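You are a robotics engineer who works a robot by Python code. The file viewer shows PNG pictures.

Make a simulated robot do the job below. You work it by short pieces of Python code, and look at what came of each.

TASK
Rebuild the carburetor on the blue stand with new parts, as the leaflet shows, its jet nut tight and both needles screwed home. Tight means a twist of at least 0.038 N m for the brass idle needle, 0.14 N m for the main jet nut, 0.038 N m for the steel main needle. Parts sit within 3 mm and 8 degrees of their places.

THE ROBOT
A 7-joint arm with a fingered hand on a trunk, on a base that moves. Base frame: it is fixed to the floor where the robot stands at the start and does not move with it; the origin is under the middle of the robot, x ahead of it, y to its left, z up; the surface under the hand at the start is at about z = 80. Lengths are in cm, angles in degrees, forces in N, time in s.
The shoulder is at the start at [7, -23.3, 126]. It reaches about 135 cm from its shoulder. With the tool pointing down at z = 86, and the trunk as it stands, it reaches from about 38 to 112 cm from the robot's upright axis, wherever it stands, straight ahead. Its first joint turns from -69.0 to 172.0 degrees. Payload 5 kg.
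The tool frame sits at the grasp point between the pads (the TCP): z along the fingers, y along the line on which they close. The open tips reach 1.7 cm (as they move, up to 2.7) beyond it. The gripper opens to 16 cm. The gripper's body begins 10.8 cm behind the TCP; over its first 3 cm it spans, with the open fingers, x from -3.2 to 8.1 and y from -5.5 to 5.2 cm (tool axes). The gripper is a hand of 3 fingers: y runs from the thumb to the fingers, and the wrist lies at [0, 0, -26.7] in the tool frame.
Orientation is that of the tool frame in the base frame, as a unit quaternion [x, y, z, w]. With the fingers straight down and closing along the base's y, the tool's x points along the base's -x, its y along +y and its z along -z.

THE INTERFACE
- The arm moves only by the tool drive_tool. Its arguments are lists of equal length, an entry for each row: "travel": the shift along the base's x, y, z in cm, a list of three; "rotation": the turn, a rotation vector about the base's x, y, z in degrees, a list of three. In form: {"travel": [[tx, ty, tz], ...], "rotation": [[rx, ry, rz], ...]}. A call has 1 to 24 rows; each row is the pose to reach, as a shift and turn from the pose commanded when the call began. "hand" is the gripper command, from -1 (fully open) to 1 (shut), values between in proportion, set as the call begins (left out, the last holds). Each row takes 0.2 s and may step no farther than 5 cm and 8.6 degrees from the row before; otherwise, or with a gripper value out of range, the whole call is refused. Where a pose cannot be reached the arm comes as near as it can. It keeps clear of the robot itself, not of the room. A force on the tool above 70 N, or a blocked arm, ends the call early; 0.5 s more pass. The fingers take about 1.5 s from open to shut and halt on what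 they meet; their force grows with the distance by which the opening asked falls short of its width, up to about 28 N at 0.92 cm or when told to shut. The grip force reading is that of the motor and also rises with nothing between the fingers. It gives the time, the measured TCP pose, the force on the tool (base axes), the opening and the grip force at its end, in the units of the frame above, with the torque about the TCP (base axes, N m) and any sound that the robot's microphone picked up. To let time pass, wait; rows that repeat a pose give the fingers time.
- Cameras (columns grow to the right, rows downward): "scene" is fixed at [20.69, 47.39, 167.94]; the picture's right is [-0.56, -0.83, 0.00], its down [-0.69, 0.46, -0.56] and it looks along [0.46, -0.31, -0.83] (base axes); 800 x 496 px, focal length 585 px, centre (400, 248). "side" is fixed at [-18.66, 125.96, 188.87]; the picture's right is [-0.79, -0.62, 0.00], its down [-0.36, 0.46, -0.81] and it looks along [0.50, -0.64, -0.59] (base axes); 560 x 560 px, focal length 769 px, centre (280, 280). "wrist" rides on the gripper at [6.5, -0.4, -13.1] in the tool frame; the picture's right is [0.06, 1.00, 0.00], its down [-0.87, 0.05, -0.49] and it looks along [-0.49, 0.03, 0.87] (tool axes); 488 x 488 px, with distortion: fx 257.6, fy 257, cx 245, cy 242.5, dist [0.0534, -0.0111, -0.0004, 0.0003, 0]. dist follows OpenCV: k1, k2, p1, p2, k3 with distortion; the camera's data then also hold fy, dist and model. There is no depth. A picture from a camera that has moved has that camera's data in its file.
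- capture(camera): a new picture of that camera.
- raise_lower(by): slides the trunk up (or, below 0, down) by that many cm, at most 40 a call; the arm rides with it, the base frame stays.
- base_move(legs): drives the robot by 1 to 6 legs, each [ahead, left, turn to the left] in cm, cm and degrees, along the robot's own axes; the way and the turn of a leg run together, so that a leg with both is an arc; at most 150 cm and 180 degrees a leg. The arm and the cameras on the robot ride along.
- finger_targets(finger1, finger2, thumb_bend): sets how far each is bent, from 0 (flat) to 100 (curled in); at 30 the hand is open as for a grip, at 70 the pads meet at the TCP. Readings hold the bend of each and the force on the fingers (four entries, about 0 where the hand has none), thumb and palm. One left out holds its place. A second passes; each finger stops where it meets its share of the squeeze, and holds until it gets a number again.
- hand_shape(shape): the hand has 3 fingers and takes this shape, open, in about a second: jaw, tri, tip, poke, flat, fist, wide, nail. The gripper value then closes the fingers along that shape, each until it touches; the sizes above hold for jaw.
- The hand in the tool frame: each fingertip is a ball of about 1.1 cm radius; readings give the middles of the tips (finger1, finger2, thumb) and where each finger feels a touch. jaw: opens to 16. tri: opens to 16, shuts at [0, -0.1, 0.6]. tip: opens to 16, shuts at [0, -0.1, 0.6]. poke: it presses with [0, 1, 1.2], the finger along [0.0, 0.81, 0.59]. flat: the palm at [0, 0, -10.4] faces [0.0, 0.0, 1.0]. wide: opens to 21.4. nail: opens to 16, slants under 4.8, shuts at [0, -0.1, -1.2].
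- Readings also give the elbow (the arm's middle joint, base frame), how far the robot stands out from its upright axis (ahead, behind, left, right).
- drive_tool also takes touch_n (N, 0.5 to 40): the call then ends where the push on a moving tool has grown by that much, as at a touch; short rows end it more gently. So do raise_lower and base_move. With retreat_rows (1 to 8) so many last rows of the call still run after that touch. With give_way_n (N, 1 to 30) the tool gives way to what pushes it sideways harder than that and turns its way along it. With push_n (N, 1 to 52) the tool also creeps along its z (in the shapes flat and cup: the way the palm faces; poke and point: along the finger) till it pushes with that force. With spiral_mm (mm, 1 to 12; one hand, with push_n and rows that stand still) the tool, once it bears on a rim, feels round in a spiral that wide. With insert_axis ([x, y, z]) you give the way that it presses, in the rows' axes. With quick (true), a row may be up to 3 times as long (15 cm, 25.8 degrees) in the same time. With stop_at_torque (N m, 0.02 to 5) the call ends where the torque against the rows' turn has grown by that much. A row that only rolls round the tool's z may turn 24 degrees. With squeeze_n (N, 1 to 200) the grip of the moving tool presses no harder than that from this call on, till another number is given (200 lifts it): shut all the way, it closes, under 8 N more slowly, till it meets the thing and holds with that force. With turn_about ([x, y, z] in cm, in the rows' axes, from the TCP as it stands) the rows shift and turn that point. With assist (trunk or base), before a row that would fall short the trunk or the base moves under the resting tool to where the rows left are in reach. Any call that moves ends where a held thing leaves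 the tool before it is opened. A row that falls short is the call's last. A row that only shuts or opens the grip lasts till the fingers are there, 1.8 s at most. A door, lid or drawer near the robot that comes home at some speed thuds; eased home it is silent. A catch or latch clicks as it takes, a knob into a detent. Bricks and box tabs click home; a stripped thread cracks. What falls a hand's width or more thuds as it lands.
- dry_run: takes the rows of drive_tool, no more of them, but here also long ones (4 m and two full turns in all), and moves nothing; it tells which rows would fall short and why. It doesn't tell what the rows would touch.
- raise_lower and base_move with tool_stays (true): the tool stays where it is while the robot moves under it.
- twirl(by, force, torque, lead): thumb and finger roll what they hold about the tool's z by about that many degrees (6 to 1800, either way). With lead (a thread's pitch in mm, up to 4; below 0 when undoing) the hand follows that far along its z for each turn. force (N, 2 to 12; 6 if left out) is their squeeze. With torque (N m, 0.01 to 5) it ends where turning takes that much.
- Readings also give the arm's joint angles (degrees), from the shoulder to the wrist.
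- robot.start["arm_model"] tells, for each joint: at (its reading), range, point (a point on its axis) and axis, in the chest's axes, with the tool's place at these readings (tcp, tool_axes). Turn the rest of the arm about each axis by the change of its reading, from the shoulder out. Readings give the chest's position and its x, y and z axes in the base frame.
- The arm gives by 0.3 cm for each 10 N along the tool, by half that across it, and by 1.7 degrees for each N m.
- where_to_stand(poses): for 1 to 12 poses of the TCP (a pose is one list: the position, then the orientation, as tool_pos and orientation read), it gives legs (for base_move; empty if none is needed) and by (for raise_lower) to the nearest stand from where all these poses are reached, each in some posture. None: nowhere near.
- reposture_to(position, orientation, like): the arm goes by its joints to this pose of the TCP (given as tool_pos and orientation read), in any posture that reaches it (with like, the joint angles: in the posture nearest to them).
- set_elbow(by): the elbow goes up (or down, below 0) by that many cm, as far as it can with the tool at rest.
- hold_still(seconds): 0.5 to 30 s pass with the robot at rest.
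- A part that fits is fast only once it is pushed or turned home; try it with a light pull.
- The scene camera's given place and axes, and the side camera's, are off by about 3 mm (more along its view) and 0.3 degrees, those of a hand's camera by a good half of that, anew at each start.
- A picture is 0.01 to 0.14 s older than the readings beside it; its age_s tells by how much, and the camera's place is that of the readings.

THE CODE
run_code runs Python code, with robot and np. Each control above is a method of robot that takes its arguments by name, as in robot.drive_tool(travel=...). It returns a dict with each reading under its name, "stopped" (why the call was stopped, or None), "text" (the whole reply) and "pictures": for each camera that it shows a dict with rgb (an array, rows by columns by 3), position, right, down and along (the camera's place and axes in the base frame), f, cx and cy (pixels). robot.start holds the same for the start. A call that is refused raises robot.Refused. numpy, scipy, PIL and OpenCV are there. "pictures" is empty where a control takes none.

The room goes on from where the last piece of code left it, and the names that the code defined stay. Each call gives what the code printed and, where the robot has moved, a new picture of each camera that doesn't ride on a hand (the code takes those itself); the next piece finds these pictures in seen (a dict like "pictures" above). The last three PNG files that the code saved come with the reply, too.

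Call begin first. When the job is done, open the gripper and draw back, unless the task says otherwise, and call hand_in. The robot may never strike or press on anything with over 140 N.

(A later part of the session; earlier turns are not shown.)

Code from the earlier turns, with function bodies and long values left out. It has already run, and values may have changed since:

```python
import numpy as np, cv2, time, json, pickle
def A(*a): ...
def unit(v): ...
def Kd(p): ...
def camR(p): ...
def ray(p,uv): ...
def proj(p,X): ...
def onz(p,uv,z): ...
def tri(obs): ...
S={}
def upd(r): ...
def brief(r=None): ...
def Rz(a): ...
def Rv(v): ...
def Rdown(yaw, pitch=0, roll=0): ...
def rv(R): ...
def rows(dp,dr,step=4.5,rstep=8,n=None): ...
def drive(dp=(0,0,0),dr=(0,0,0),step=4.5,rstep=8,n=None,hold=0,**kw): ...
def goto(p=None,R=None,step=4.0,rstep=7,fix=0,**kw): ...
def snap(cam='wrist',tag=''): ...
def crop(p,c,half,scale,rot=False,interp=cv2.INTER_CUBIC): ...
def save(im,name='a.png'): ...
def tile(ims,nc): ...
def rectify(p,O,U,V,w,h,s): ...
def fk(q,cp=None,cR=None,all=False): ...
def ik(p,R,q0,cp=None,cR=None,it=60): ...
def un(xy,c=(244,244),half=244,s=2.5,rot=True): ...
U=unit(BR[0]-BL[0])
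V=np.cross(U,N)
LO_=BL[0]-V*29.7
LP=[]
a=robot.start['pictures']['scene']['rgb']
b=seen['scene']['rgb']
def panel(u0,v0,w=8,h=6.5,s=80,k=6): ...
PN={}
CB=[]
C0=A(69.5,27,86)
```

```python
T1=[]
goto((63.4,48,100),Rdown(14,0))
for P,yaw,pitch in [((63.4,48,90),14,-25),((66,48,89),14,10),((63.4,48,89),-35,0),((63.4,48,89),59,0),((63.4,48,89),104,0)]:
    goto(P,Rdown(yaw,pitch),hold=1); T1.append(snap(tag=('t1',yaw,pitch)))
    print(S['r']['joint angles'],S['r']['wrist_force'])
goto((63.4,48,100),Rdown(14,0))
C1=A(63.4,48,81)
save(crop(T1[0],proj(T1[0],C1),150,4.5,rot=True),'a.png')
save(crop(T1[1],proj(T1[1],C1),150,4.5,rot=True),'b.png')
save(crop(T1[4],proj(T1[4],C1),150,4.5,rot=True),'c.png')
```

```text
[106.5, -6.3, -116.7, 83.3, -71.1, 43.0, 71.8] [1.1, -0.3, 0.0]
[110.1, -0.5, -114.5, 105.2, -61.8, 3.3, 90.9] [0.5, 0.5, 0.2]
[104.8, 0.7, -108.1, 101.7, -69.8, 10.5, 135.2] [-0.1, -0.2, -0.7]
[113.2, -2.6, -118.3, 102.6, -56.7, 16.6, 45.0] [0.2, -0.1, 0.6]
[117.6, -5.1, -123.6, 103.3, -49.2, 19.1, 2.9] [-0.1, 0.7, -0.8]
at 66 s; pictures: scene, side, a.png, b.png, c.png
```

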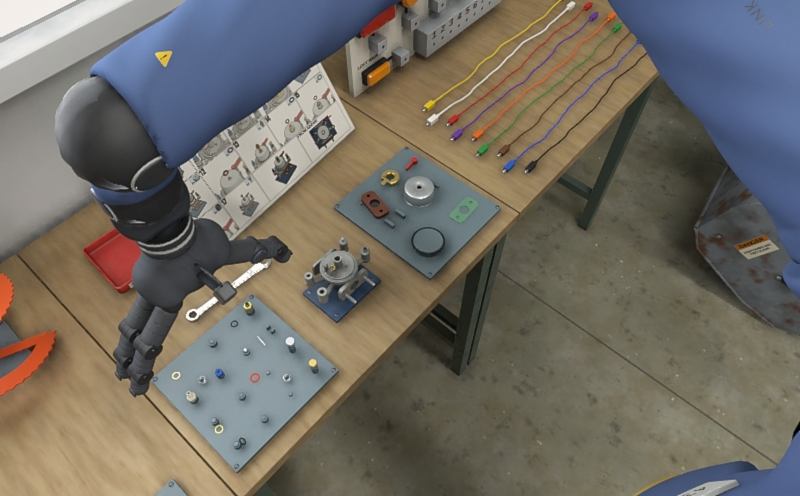

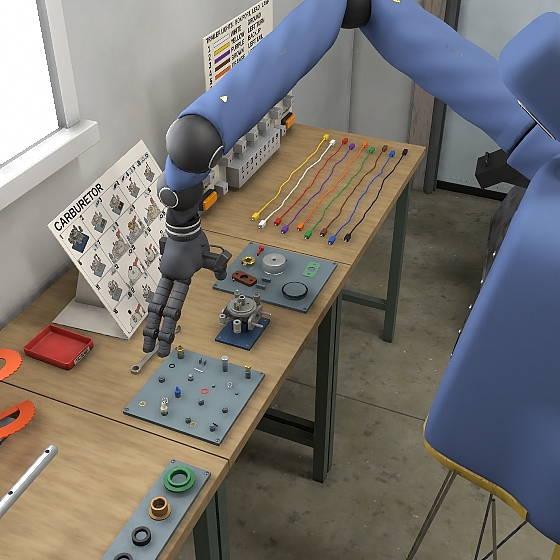

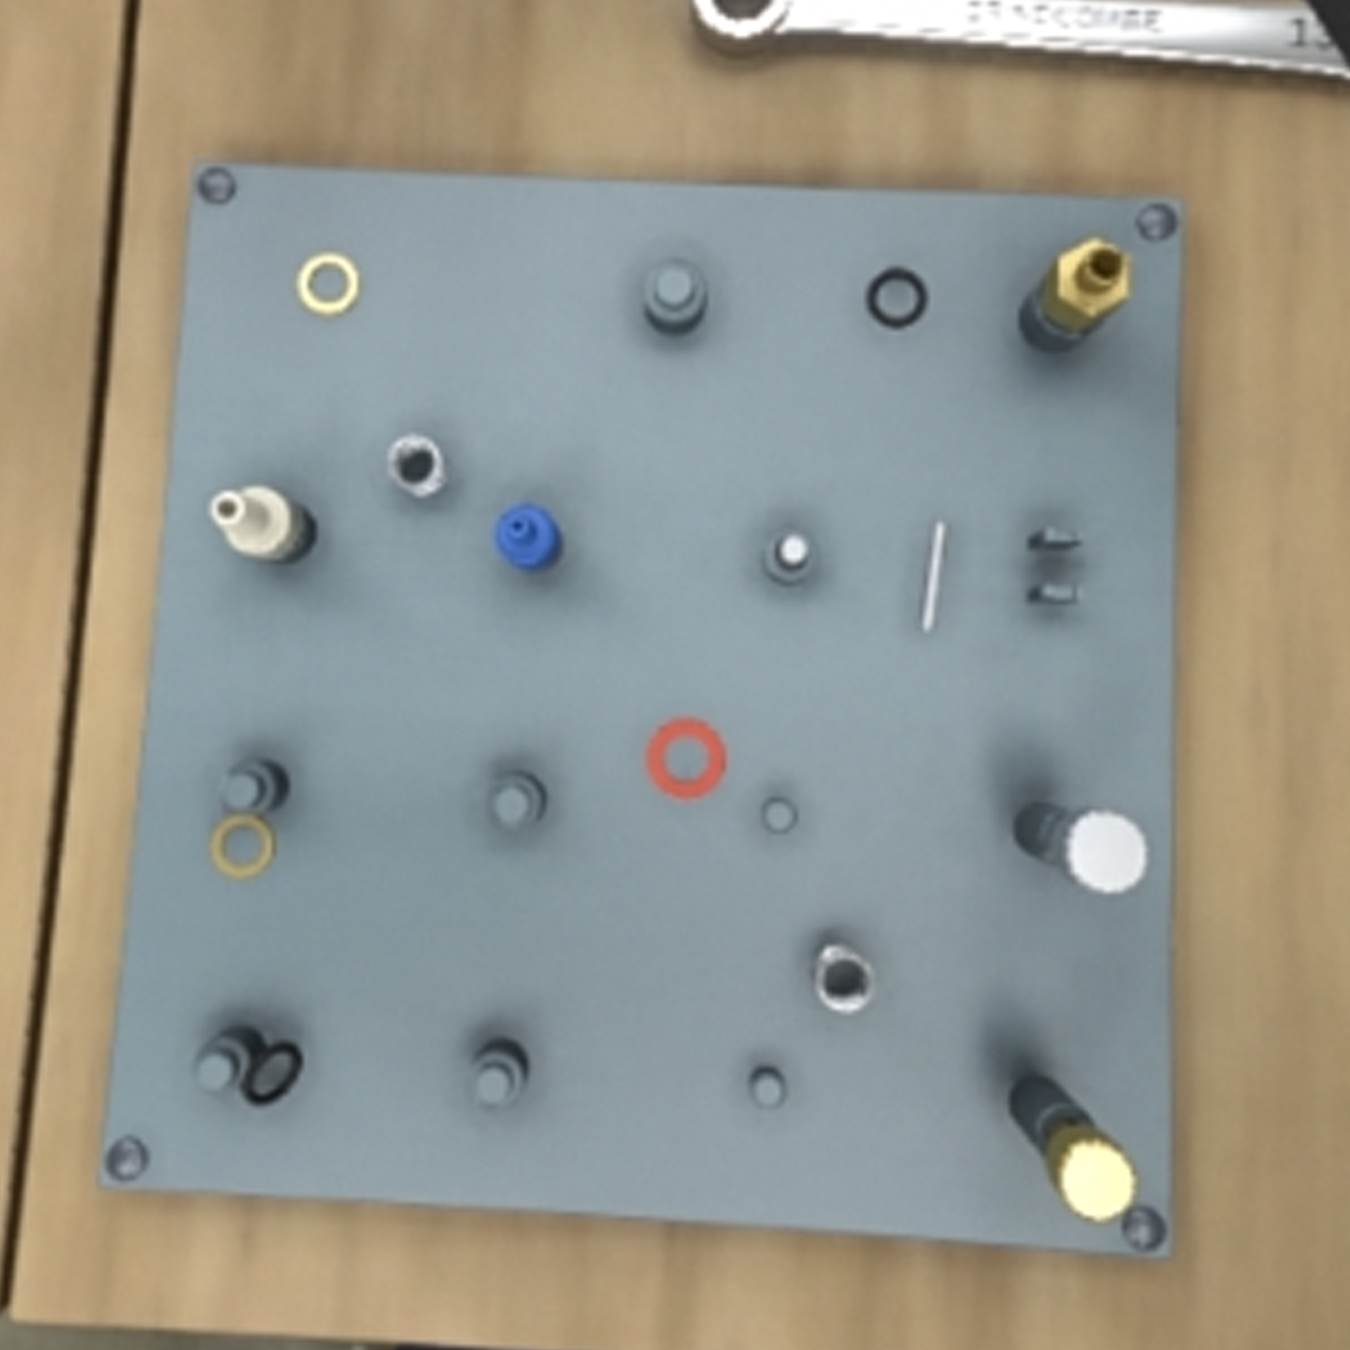

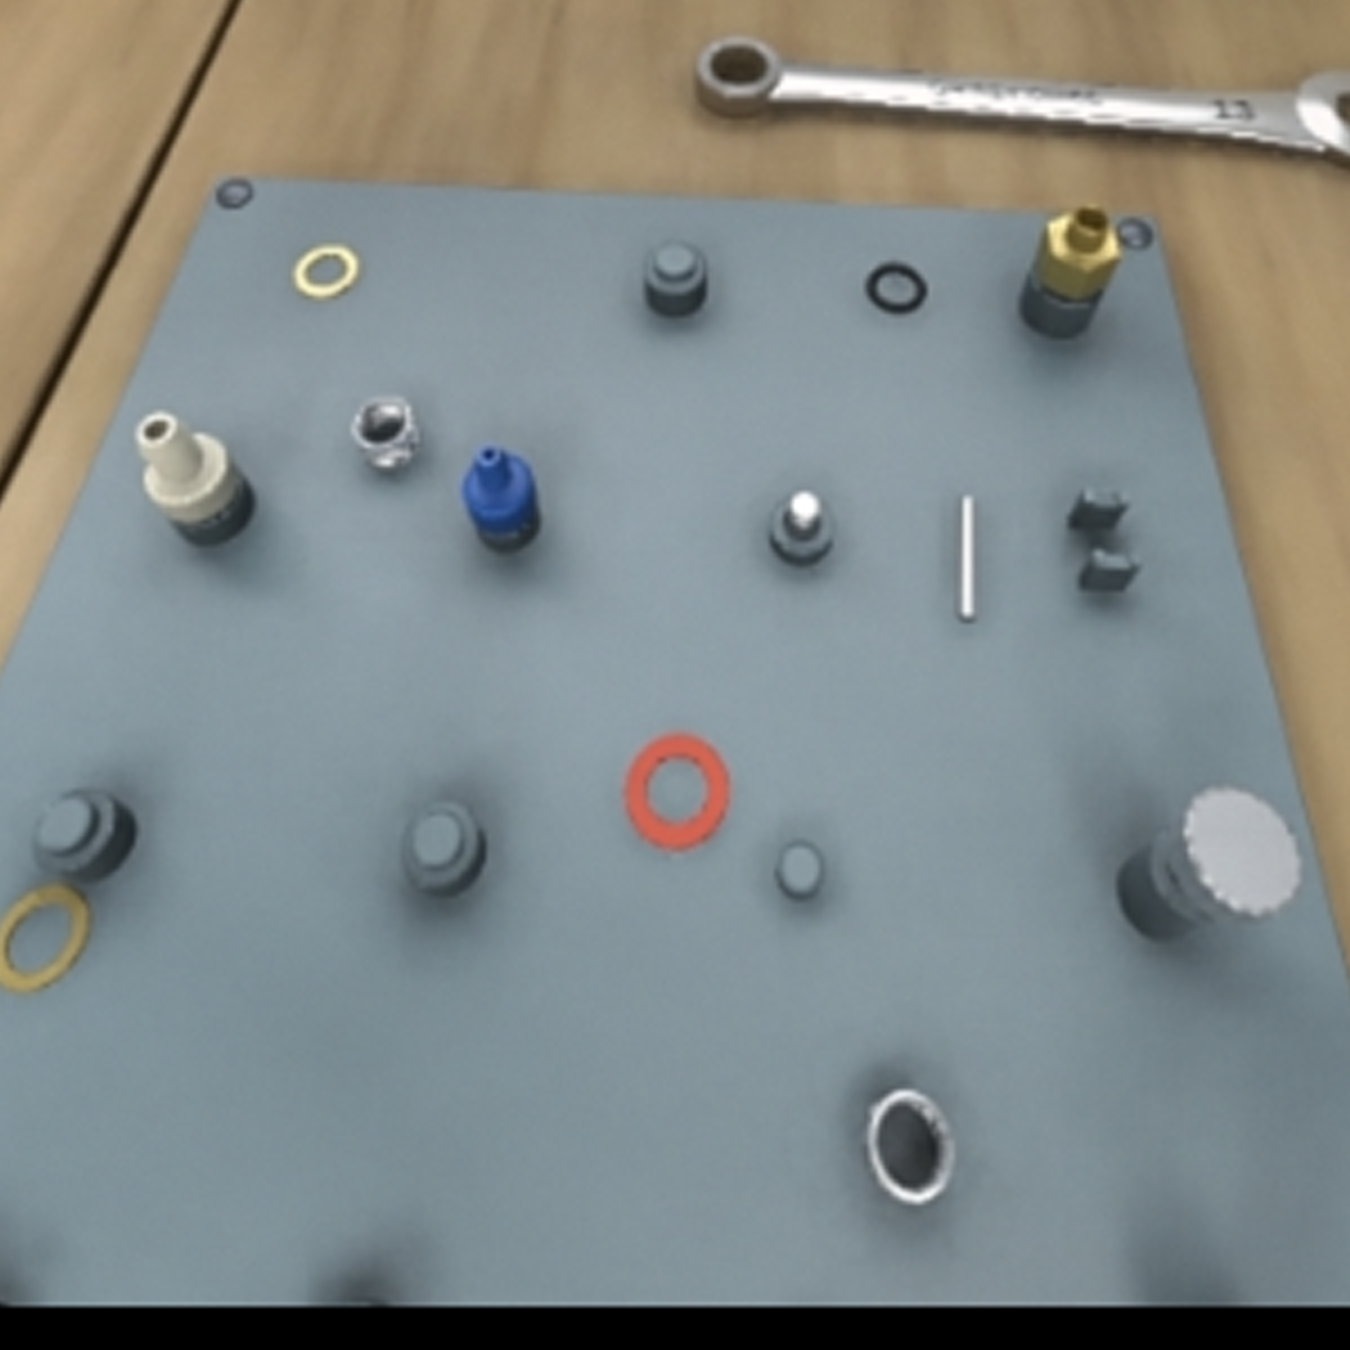

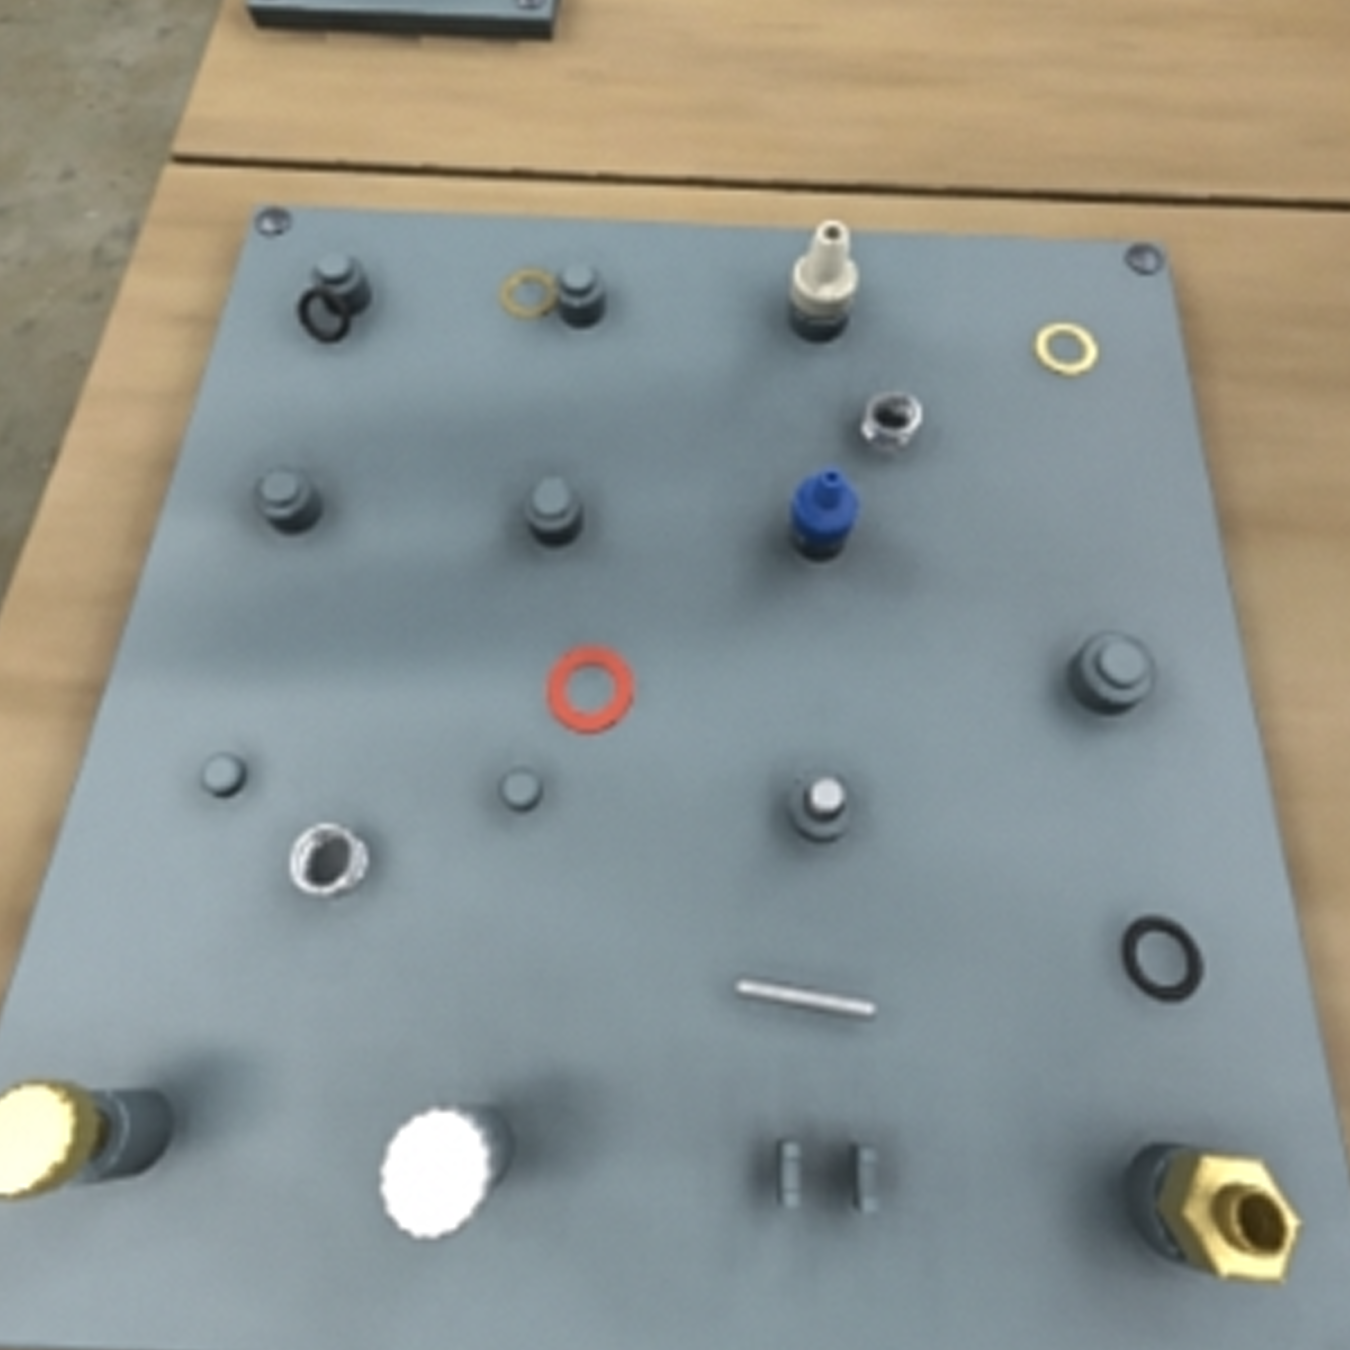

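```python
T2=[]
goto((75.5,6.5,100),Rdown(14,0))
for P,yaw,pitch in [((74,6.5,91),14,-25),((77,6.5,89),14,10),((75.5,6.5,89),-35,0),((75.5,6.5,89),59,0),((75.5,6.5,89),104,0)]:
    goto(P,Rdown(yaw,pitch),hold=1); T2.append(snap(tag=('t2',yaw,pitch)))
    print(S['r']['joint angles'],S['r']['wrist_force'])
goto((75.5,6.5,100),Rdown(14,0))
C2=A(75.5,6.5,81)
save(crop(T2[0],proj(T2[0],C2),150,4.5,rot=True),'a.png')
save(crop(T2[1],proj(T2[1],C2),160,4.2,rot=True),'b.png')
save(crop(T2[4],proj(T2[4],C2),170,4.,rot=True),'c.png')
```

```text
[112.7, 21.7, -132.3, 89.3, -76.5, 38.9, 41.6] [-0.9, -1.0, -0.1]
[112.7, 38.7, -124.2, 110.7, -60.1, 1.3, 55.3] [0.0, -0.5, 0.1]
[109.1, 36.9, -119.2, 105.6, -69.2, 9.6, 101.5] [0.3, -0.3, -0.1]
[112.8, 34.9, -125.4, 106.0, -64.2, 11.6, 8.9] [-0.8, 0.4, 0.3]
[113.6, 34.7, -126.1, 106.3, -63.5, 12.2, -35.9] [-0.2, -0.2, 0.1]
at 82 s; pictures: scene, side, a.png, b.png, c.png
```

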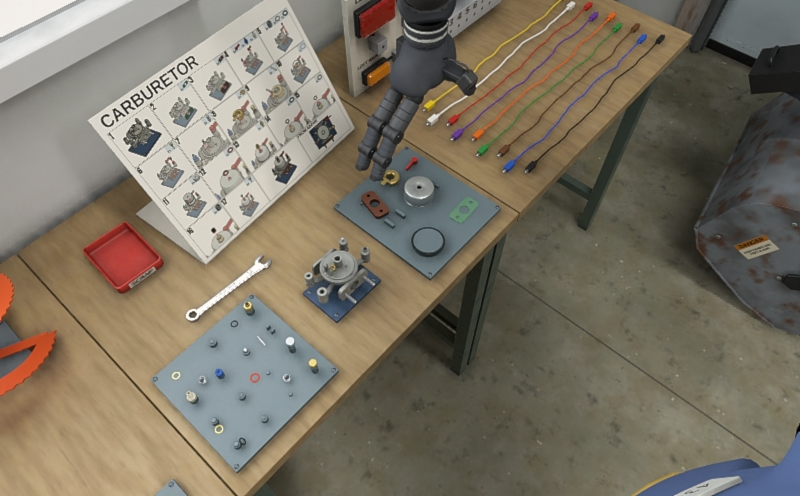

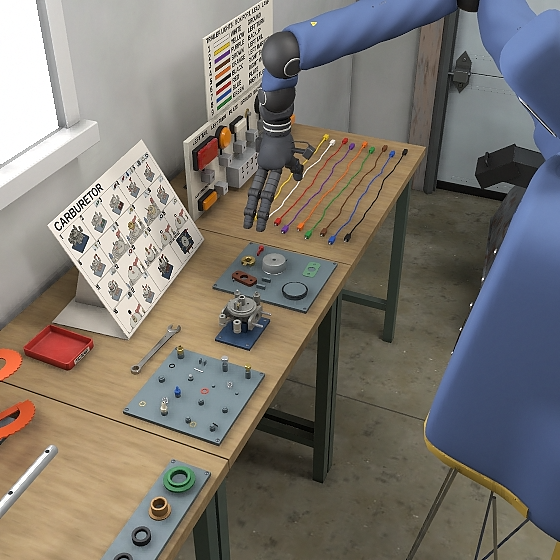

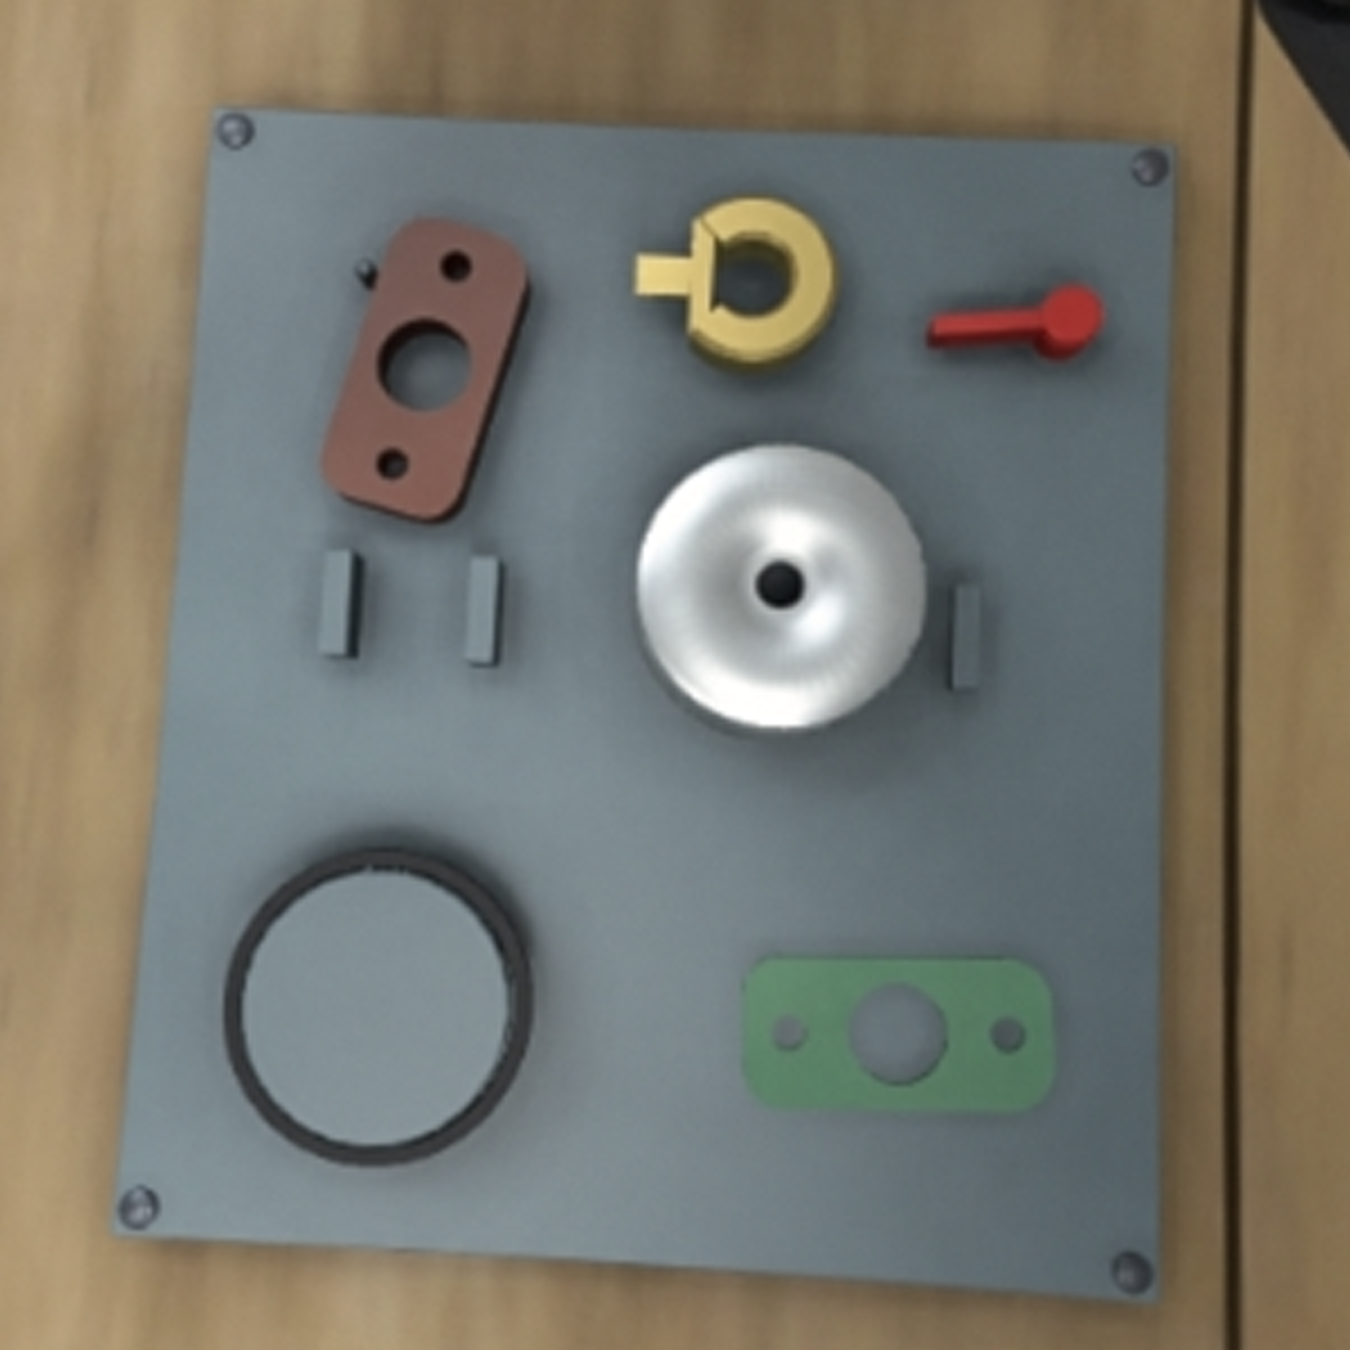

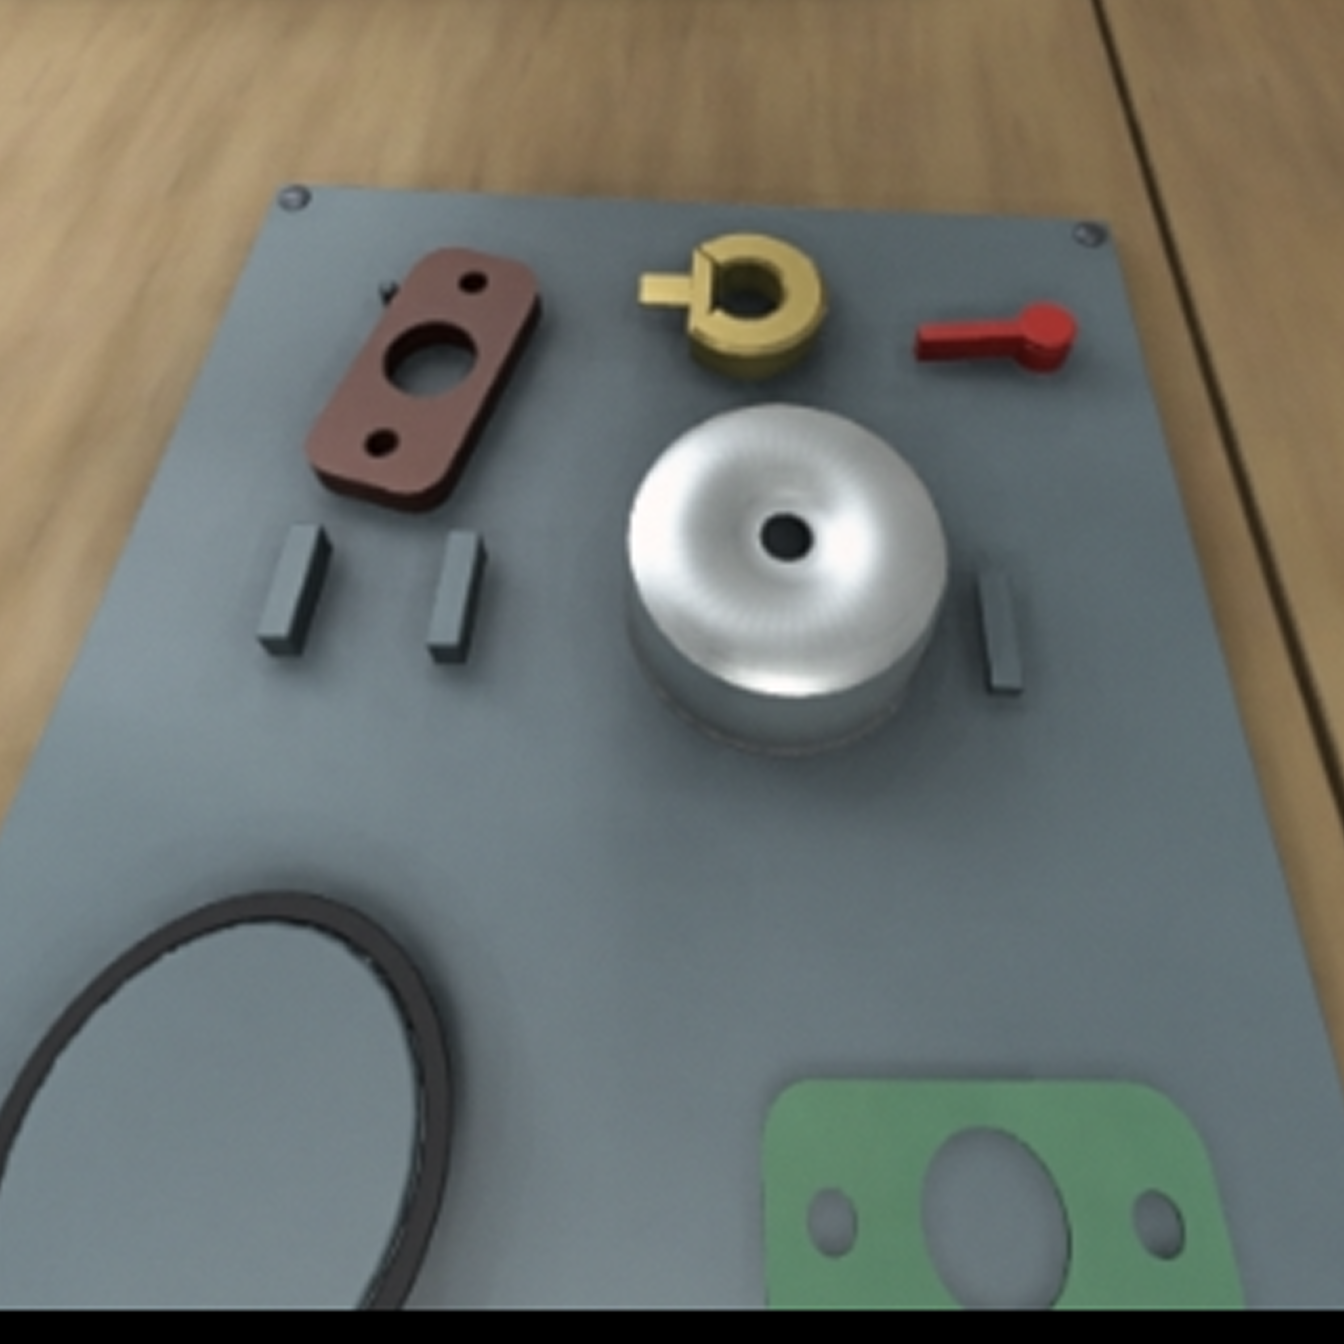

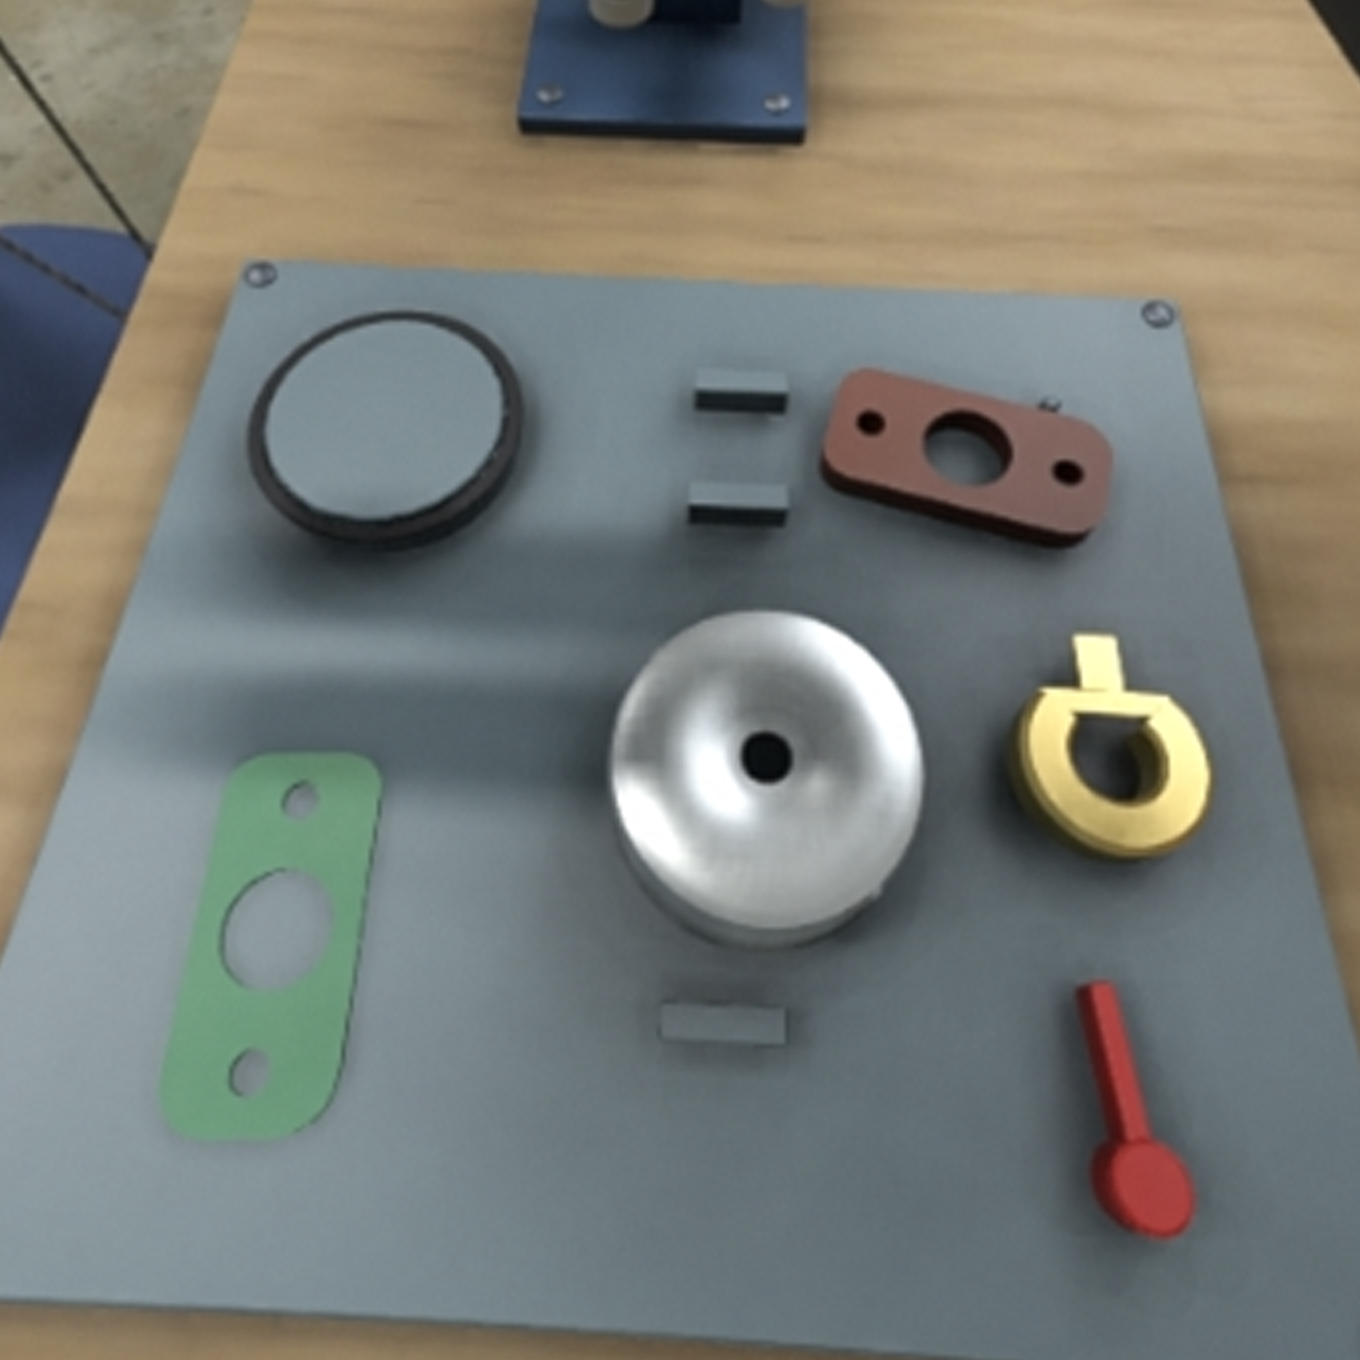

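```python
lib3 = r'''
from scipy.optimize import least_squares
from scipy.ndimage import map_coordinates, gaussian_filter
CAL=np.zeros(7)
def cal(p,c=None):
    c=CAL if c is None else c
    if p.get('cam','x')!='wrist': return p
    R=camR(p); u,_,vt=np.linalg.svd(R); R=u@vt
    q={k:v for k,v in p.items()}
    q['position']=p['position']+R@c[:3]; R2=R@Rv(c[3:6])
    q['right'],q['down'],q['along']=R2.T; q['f']=p['f']*(1+c[6]); q['fy']=p['fy']*(1+c[6]); q['cam']='wristcal'
    return q
def unc(p,C,half,s,xy):
    return un(xy,proj(p,C),half,s)
def basis(n):
    n=unit(n); a=np.cross([0,1,0],n) if abs(n[2])>0.7 else np.cross([0,0,1],n); a=unit(a); return a,np.cross(n,a)
def circ(C,r,th,n=(0,0,1)):
    a,b=basis(n); return A(C)+r*(np.outer(np.cos(th),a)+np.outer(np.sin(th),b))
def samp(p,uv):
    if 'flt' not in p: p['flt']=p['rgb'].astype(np.float32)
    f=p['flt']; sh=uv.shape[:-1]; uv=uv.reshape(-1,2)
    return np.stack([map_coordinates(f[...,k],[uv[:,1],uv[:,0]],order=3,mode='nearest') for k in range(3)],-1).reshape(sh+(3,))
def edges(p,uv,nrm,w=(1/3,1/3,1/3),pol=0,rng=2.0,thr=6):
    s=np.arange(-rng-0.5,rng+0.51,0.125)
    I=samp(p,uv[:,None,:]+s[None,:,None]*nrm[:,None,:])
    if w is None:
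        D=np.linalg.norm(I[:,8:]-I[:,:-8],axis=2)
    else:
        I=I@A(w); D=I[:,8:]-I[:,:-8]; D=abs(D) if pol==0 else D*pol
    s=s[4:-4]; k=D.argmax(1); ok=(k>0)&(k<len(s)-1); k=np.clip(k,1,len(s)-2); i=np.arange(len(k))
    a,b,c=D[i,k-1],D[i,k],D[i,k+1]; off=s[k]+0.125*0.5*(a-c)/np.minimum(a-2*b+c,-1e-6)
    ok&=(b>thr)&(uv.min(1)>4)&(uv.max(1)<483)
    return uv+off[:,None]*nrm,ok,b
def cedges(p,C,r,n=(0,0,1),N=32,**kw):
    th=np.arange(N)*2*np.pi/N; uv=proj(p,circ(C,r,th,n)); t=proj(p,circ(C,r,th+0.01,n))-uv
    nr=np.c_[t[:,1],-t[:,0]]; nr/=np.linalg.norm(nr,axis=1)[:,None]
    nr*=np.sign(((uv-proj(p,A(C)))*nr).sum(1))[:,None]
    e,ok,b=edges(p,uv,nr,**kw); return th[ok],e[ok],nr[ok]
def cres(p,C,r,o,n=(0,0,1)):
    th,e,nr=o
    if len(th)==0: return np.zeros(0)
    return ((proj(p,circ(C,r,th,n))-e)*nr).sum(1)
def fitc(ps,C,r,n=(0,0,1),fixz=False,fixr=False,it=4,rng=2.5,verb=False,**kw):
    ps=[cal(p) for p in ps]; x=np.r_[C,r].astype(float); free=[0,1]+([] if fixz else [2])+([] if fixr else [3])
    for k in range(it):
        ob=[cedges(p,x[:3],x[3],n,rng=rng if k<it-2 else 1.25,**kw) for p in ps]
        def f(y):
            z=x.copy(); z[free]=y
            return np.concatenate([cres(p,z[:3],z[3],o,n) for p,o in zip(ps,ob)])
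        s=least_squares(f,x[free],loss='cauchy',f_scale=0.3); x[free]=s.x
    if verb: print(x,'n',len(s.fun),'med',np.median(abs(s.fun)).round(3))
    return x
def over(p,C,half,scale,curves,rot=True,gain=1.0,gam=1.0):
    q=cal(p); c=proj(q,A(C)); im=crop(p,c,half,scale)
    im=np.clip(255*(im/255.*gain)**gam,0,255).astype(np.uint8)
    hx,hy=(half,half) if np.isscalar(half) else half
    cols=[(255,0,0),(0,255,0),(0,255,255),(255,0,255),(255,255,0)]
    for k,cv in enumerate(curves):
        uv=(proj(q,np.atleast_2d(cv))-c+A(hx,hy))*scale
        for u in uv:
            if abs(u).max()<1e4: cv2.circle(im,(int(round(u[0]*16)),int(round(u[1]*16))),16 if len(uv)>1 else 40,cols[k%5],-1,cv2.LINE_AA,4)
    return im[::-1,::-1].copy() if rot else im
TH=np.arange(24)*2*np.pi/24
'''
open('lib3.py','w').write(lib3); exec(lib3)
pts={'tube':{0:(324,389),1:(315,309),2:(362,353),3:(306,299),4:(323,267),5:(355,253)},
'seat':{0:(260,387),1:(243,337),2:(311,425),5:(404,236)},
'blue':{0:(133,259),1:(114,245),2:(100,470),3:(278,130),4:(456,136),5:(593,260)},
'cream':{0:(90,437),1:(35,427),2:(212,654),3:(122,215),4:(289,106),5:(483,128)},
'lever':{0:(540,243),1:(535,222),2:(388,145),3:(581,387),4:(494,545),5:(299,579)},
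'idle':{0:(586,452),1:(607,432),2:(573,238),3:(459,594),4:(247,595),5:(110,433)},
'studL':{0:(226,645),3:(33,477),4:(85,243)},'studR':{0:(424,659),2:(650,544),3:(158,661),4:(42,440)}}
G={}
for k,v in pts.items():
    X,e=tri([(CB[i],unc(CB[i],C0,90,4,xy)) for i,xy in v.items()]); G[k]=X; print(k,X,e)
t1={'red':((686,758),(678,792),(590,690)),'w1':((328,284),(326,271),(1066,349)),'o1':((897,297),(896,287),(1162,958)),'w2':((241,846),(42,939),(528,293)),'creamN':((226,509),(156,431),(832,232)),'blueN':((518,526),(490,455),(831,478)),'fneedle':((794,549),(804,506),(826,793)),'steel':((1107,851),(1242,850),(435,1173)),'nut':((1104,264),(1091,219),(1261,1222)),'spr1':((414,461),(382,421),(893,412)),'spr2':((843,980),(908,1147),(323,860)),'pinA':((940,524),(967,497),(873,1009)),'pinB':((926,629),(967,617),(740,986))}
for k,v in t1.items():
    X,e=tri([(T1[i],unc(T1[i],C1,150,4.5,xy)) for i,xy in zip((0,1,4),v)]); G[k]=X; print(k,X,e)
t2={'bowl':((780,584),(786,537),(767,757)),'gA':((789,1031),(832,1222),(300,799)),'gB':((1007,1034),(1159,1224),(248,1072)),'sA':((456,265),(473,281),(1068,472)),'sB':((392,464),(381,442),(871,422)),'hub':((1074,313),(1049,324),(1152,1188)),'tab':((636,275),(640,288),(1094,635))}
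for k,v in t2.items():
    X,e=tri([(T2[i],unc(T2[i],C2,h,s,xy)) for i,xy,h,s in zip((0,1,4),v,(150,160,170),(4.5,4.2,4.))]); G[k]=X; print(k,X,e)
```

```text
tube [68.682 27.434 89.461] [[1.48, -0.13], [-2.09, -0.55], [-0.21, 0.44], [-0.17, -0.52], [0.04, 0.24], [-1.24, 0.3]]
seat [68.335 28.708 88.228] [[1.1, -0.01], [-1.89, -0.56], [-0.38, 0.16], [-1.06, 0.34]]
blue [70.103 32.397 86.633] [[1.44, 0.22], [-1.58, -0.02], [-0.53, 0.38], [0.32, -0.88], [0.06, 0.19], [-1.05, 0.15]]
cream [66.218 32.039 86.625] [[0.97, 0.18], [-2.23, -0.72], [-0.14, 0.31], [0.08, -0.32], [0.2, 0.36], [-1.02, 0.34]]
lever [72.879 24.152 87.349] [[0.7, 0.35], [-1.66, -0.03], [-0.28, -0.01], [0.02, -0.8], [0.23, 0.43], [-1.63, 0.45]]
idle [69.005 22.096 87.402] [[1.01, -0.09], [-2.31, -0.4], [-0.03, 0.05], [0.02, -0.01], [0.14, 0.4], [-1.09, -0.07]]
studL [62.588 28.017 85.132] [[0.37, 0.13], [-0.75, -0.53], [0.33, 0.42]]
studR [63.565 23.761 84.833] [[0.79, 0.39], [-0.17, 0.54], [0.05, -1.05], [-0.05, 0.23]]
red [61.874 47.347 80.541] [[0.8, 0.79], [-1.03, -0.04], [0.82, 0.01]]
w1 [69.252 57.678 80.579] [[0.8, 1.07], [-1.13, -0.28], [0.91, 0.22]]
o1 [72.416 45.999 80.757] [[0.77, 0.78], [-0.96, -0.06], [0.93, 0.25]]
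w2 [57.434 55.527 80.58 ] [[0.64, 0.78], [-1.17, 0.05], [0.77, 0.09]]
creamN [63.843 56.857 83.598] [[0.94, 0.94], [-1.3, -0.08], [0.91, 0.05]]
blueN [65.173 51.666 83.241] [[0.86, 0.79], [-1.23, -0.17], [0.73, 0.18]]
fneedle [66.485 46.558 81.919] [[0.93, 0.74], [-1.12, -0.04], [0.8, 0.07]]
steel [62.699 39.988 83.979] [[1.03, 0.7], [-1.28, -0.21], [0.65, -0.07]]
nut [72.926 42.761 83.673] [[0.53, 0.9], [-0.88, -0.12], [1.14, 0.6]]
spr1 [65.997 54.457 81.448] [[0.91, 0.71], [-1.33, -0.22], [0.62, 0.24]]
spr2 [58.711 43.142 81.234] [[0.81, 0.67], [-1.34, -0.43], [0.46, 0.13]]
pinA [68.054 43.793 80.856] [[0.71, 0.91], [-1.07, -0.24], [0.87, 0.36]]
pinB [65.909 43.44  80.742] [[0.75, 1.01], [-0.95, -0.14], [1.08, 0.11]]
bowl [77.636  5.02  83.102] [[0.02, 0.08], [-0.3, -0.23], [-0.14, 0.34]]
gA [69.15   2.047 80.932] [[0.16, -0.13], [-0.63, -0.25], [-0.37, 0.27]]
gB [70.49  -2.213 80.894] [[-0.12, 0.0], [-0.89, -0.93], [-0.78, 0.79]]
sA [82.432 13.555 81.575] [[0.06, 0.09], [-0.12, -0.07], [0.02, 0.14]]
sB [77.941 13.498 81.6  ] [[0.04, 0.29], [-0.14, -0.14], [0.17, 0.14]]
hub [85.153  0.824 81.671] [[0.16, -0.04], [-0.3, -0.08], [-0.19, 0.26]]
tab [83.365  9.822 81.625] [[0.03, 0.37], [-0.16, -0.15], [0.27, 0.19]]
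at 82 s; pictures: none, as the robot has not moved
```

```python
P0=A(69.5,27,94); goto((69.5,27,100),Rdown(14,0)); goto(P0,Rdown(14,0),hold=1)
RP=[]
def meas(tag):
    p=snap(tag=tag); RP.append(p)
    x=fitc([p],A(68.68,27.43,89.46),0.43,fixz=True,pol=1)
    y=fitc([p],A(66.22,32.04,86.6),0.36,fixz=True,pol=1)
    z=fitc([p],A(70.1,32.4,86.6),0.28,fixz=True,pol=1)
    print(tag,S['p']-P0,rv(S['R']@Rdown(14).T).round(2),'|',x[[0,1,3]],y[[0,1,3]],z[[0,1,3]],p['age_s'])
meas('down'); meas('again'); upd(robot.hold_still(seconds=1.5)); meas('still')
for d in [(2,0,0),(-2,0,0),(0,2,0),(0,-2,0),(0,0,2),(0,0,-1.5)]:
    drive(d,hold=1); drive(-A(d),hold=1); meas(str(d))
upd(robot.hold_still(seconds=1.5)); meas('still')
```

```text
SHORT by [-0.2   0.11 -0.35] [ 0.014 -0.114  0.333] time: 83.5
tool_pos: [69.7, 26.89, 100.35]
orientation: [-0.119, 0.993, 0.0, -0.001]
wrist_force: [0.2, -0.4, -0.6]
torque: [0.02, 0.04, -0.01]
finger_gap: 21.4
gripper_force: 0.0
shape: wide
bend: [7.0, 7.0, 0.0]
finger forces: [0.0, 0.0, 0.0, 0.0, 0.0, 0.1]
fingertips: [[1.52, 11.97, -1.15], [-1.4
SHORT by [ 0.23 -0.13  0.16] [-0.086 -0.241 -0.477] time: 84.6
tool_pos: [69.27, 27.13, 93.84]
orientation: [-0.126, 0.992, 0.001, -0.002]
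wrist_force: [-0.5, -0.4, 0.8]
torque: [-0.04, 0.01, -0.03]
finger_gap: 21.4
gripper_force: 0.0
shape: wide
bend: [7.0, 7.0, 0.0]
finger forces: [0.0, 0.1, 0.1, 0.1, 0.1, 0.0]
fingertips: [[1.52, 11.97, -1.15], [-
down [-0.23  0.13 -0.16] [0.09 0.24 0.48] | [68.733 27.503  0.491] [66.318 32.08   0.399] [70.192 32.462  0.3  ] 0.055
again [-0.23  0.13 -0.16] [0.09 0.24 0.48] | [68.731 27.504  0.49 ] [66.321 32.078  0.397] [70.194 32.463  0.301] 0.055
still [-0.21  0.12 -0.16] [0.09 0.24 0.36] | [68.727 27.498  0.49 ] [66.312 32.079  0.393] [70.191 32.462  0.303] 0.029
(2, 0, 0) [-0.02  0.14 -0.08] [0.21 0.14 0.48] | [68.732 27.495  0.485] [66.33  32.08   0.397] [70.21  32.475  0.314] 0.053
(-2, 0, 0) [-0.28  0.05 -0.16] [0.09 0.24 0.48] | [68.721 27.508  0.495] [66.305 32.081  0.397] [70.182 32.471  0.305] 0.027
(0, 2, 0) [-0.1   0.26 -0.33] [0.09 0.24 0.48] | [68.654 27.549  0.489] [66.224 32.127  0.411] [70.105 32.504  0.308] 0.036
(0, -2, 0) [-0.09  0.07 -0.22] [0.09 0.24 0.36] | [68.661 27.676  0.489] [66.23  32.288  0.397] [70.135 32.678  0.32 ] 0.027
(0, 0, 2) [-0.11  0.   -0.26] [0.09 0.24 0.48] | [68.684 27.53   0.506] [66.238 32.128  0.4  ] [70.134 32.519  0.315] 0.052
(0, 0, -1.5) [-0.08 -0.02 -0.2 ] [0.09 0.24 0.48] | [68.72  27.525  0.495] [66.299 32.096  0.403] [70.181 32.491  0.313] 0.042
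still [-0.1  -0.01 -0.18] [0.09 0.24 0.48] | [68.72  27.538  0.501] [66.299 32.123  0.417] [70.181 32.489  0.312] 0.049
at 97 s; pictures: scene, side
```

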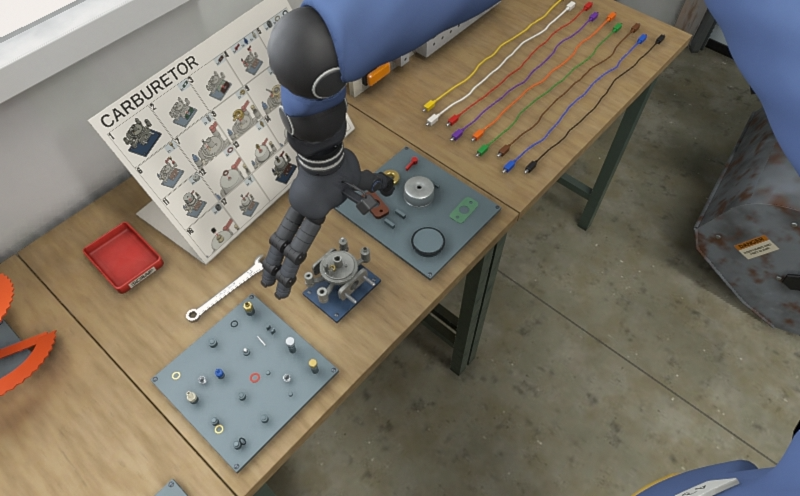

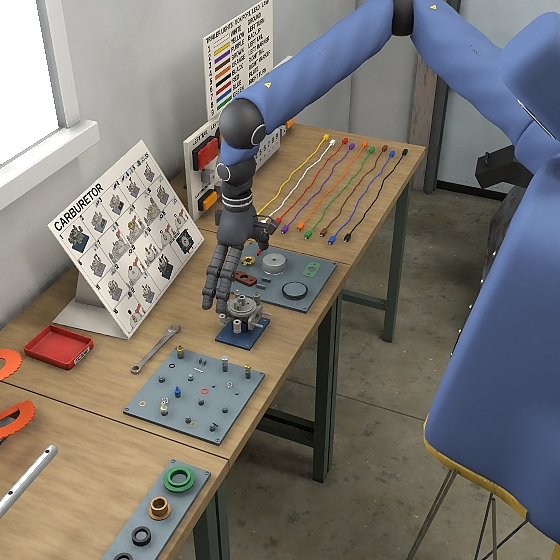

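```python
CBV=CB+[RP[0],RP[6]]
FE={}  # name: dict(x=[x,y,z,r], views, kw)
def addf(n,C,r,views,grp,**kw):
    x=fitc(views,A(C),r,**kw); FE[n]=dict(x=x,views=views,kw=kw,grp=grp); print(n,x)
addf('tube_i',G['tube'],0.49,CBV,'carb',pol=1)
addf('blue_i',G['blue'],0.3,CBV,'carb',pol=1)
addf('cream_i',G['cream'],0.4,CBV,'carb',pol=1)
addf('idle_i',G['idle'],0.28,CBV,'carb',pol=1)
addf('blue_o',G['blue'],0.7,CBV,'carb',pol=-1)
addf('cream_o',G['cream'],0.8,CBV,'carb',pol=-1)
addf('seat_i',G['seat'],0.28,CB[:3]+[RP[0],RP[6]],'carb',pol=1)
addf('red_i',G['red'],0.45,T1,'t1',w=(1,-.5,-.5),pol=1)
addf('red_o',G['red'],0.8,T1,'t1',w=(1,-.5,-.5),pol=-1)
addf('w1_i',G['w1'],0.43,T1,'t1',w=(1,0,-1),pol=1)
addf('w1_o',G['w1'],0.65,T1,'t1',w=(1,0,-1),pol=-1)
addf('w2_i',G['w2'],0.43,T1,'t1',w=(1,0,-1),pol=1)
addf('w2_o',G['w2'],0.65,T1,'t1',w=(1,0,-1),pol=-1)
addf('o1_i',G['o1'],0.43,T1,'t1',pol=-1)
addf('o1_o',G['o1'],0.65,T1,'t1',pol=1)
addf('creamN_i',G['creamN'],0.18,T1,'t1',pol=1)
addf('bowl_i',G['bowl'],0.45,T2,'t2',pol=1)
addf('gA',G['gA'],0.35,T2,'t2',w=(-.5,1,-.5),pol=1)
addf('gB',G['gB'],0.35,T2,'t2',w=(-.5,1,-.5),pol=1)
addf('gC',(G['gA']+G['gB'])/2,1.0,T2,'t2',w=(-.5,1,-.5),pol=1)
addf('sA',G['sA'],0.35,T2,'t2',w=(1,0,0),pol=1)
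addf('sB',G['sB'],0.35,T2,'t2',w=(1,0,0),pol=1)
# screws on the trays and the stand
for grp,V_,z,L in [('t1',T1[0],80.6,[(217,186),(1156,221),(127,1158),(1143,1229)]),('t2',T2[0],80.8,[(235,130),(1149,167),(138,1207),(1131,1271)])]:
    for i,xy in enumerate(L):
        X=onz(V_,unc(V_,C1 if grp=='t1' else C2,150,4.5,xy),z)
        vs=[p for p in (T1 if grp=='t1' else T2) if (lambda u:u.min()>10 and u.max()<478 and (u[1]<215 or 110<u[0]<375))(proj(p,X))]
        addf(grp+'s%d'%i,X,0.4,vs,grp,pol=1); print(len(vs))
cur=[circ(f['x'][:3],f['x'][3],TH) for f in FE.values()]
save(tile([over(p,C0,90,4,cur) for p in CB[:4]],2),'a.png')
save(over(T1[3],C1,190,3.5,cur),'b.png')
```

```text
tube_i [68.693 27.448 89.347  0.475]
blue_i [70.131 32.445 86.644  0.31 ]
cream_i [66.262 32.093 86.594  0.395]
idle_i [69.014 22.103 87.424  0.29 ]
blue_o [70.127 32.426 86.642  0.666]
cream_o [66.247 32.046 86.646  0.776]
seat_i [68.255 28.775 88.552  0.318]
red_i [61.905 47.364 80.605  0.457]
red_o [61.901 47.362 80.629  0.801]
w1_i [69.249 57.64  80.57   0.363]
w1_o [69.273 57.659 80.498  0.693]
w2_i [57.485 55.51  80.492  0.422]
w2_o [57.486 55.503 80.538  0.642]
o1_i [72.553 46.05  80.493  0.413]
o1_o [72.549 46.051 80.5    0.642]
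creamN_i [63.877 56.804 83.61   0.181]
bowl_i [77.626  5.018 83.145  0.464]
gA [69.156  2.065 80.499  0.345]
gB [70.533 -2.23  80.612  0.339]
gC [69.848 -0.081 80.605  1.017]
sA [82.433 13.567 81.534  0.32 ]
sB [77.95  13.498 81.579  0.324]
t1s0 [70.66  60.717 80.343  0.412]
5
t1s1 [75.563 41.182 80.495  0.414]
5
t1s2 [50.899 55.58  80.394  0.428]
3
t1s3 [56.011 36.294 80.581  0.417]
3
t2s0 [84.216 19.459 80.683  0.427]
5
t2s1 [89.355 -0.048 80.519  0.419]
5
t2s2 [61.73  13.684 80.652  0.424]
3
t2s3 [66.707 -5.902 80.587  0.417]
3
at 97 s; pictures: a.png, b.png
```

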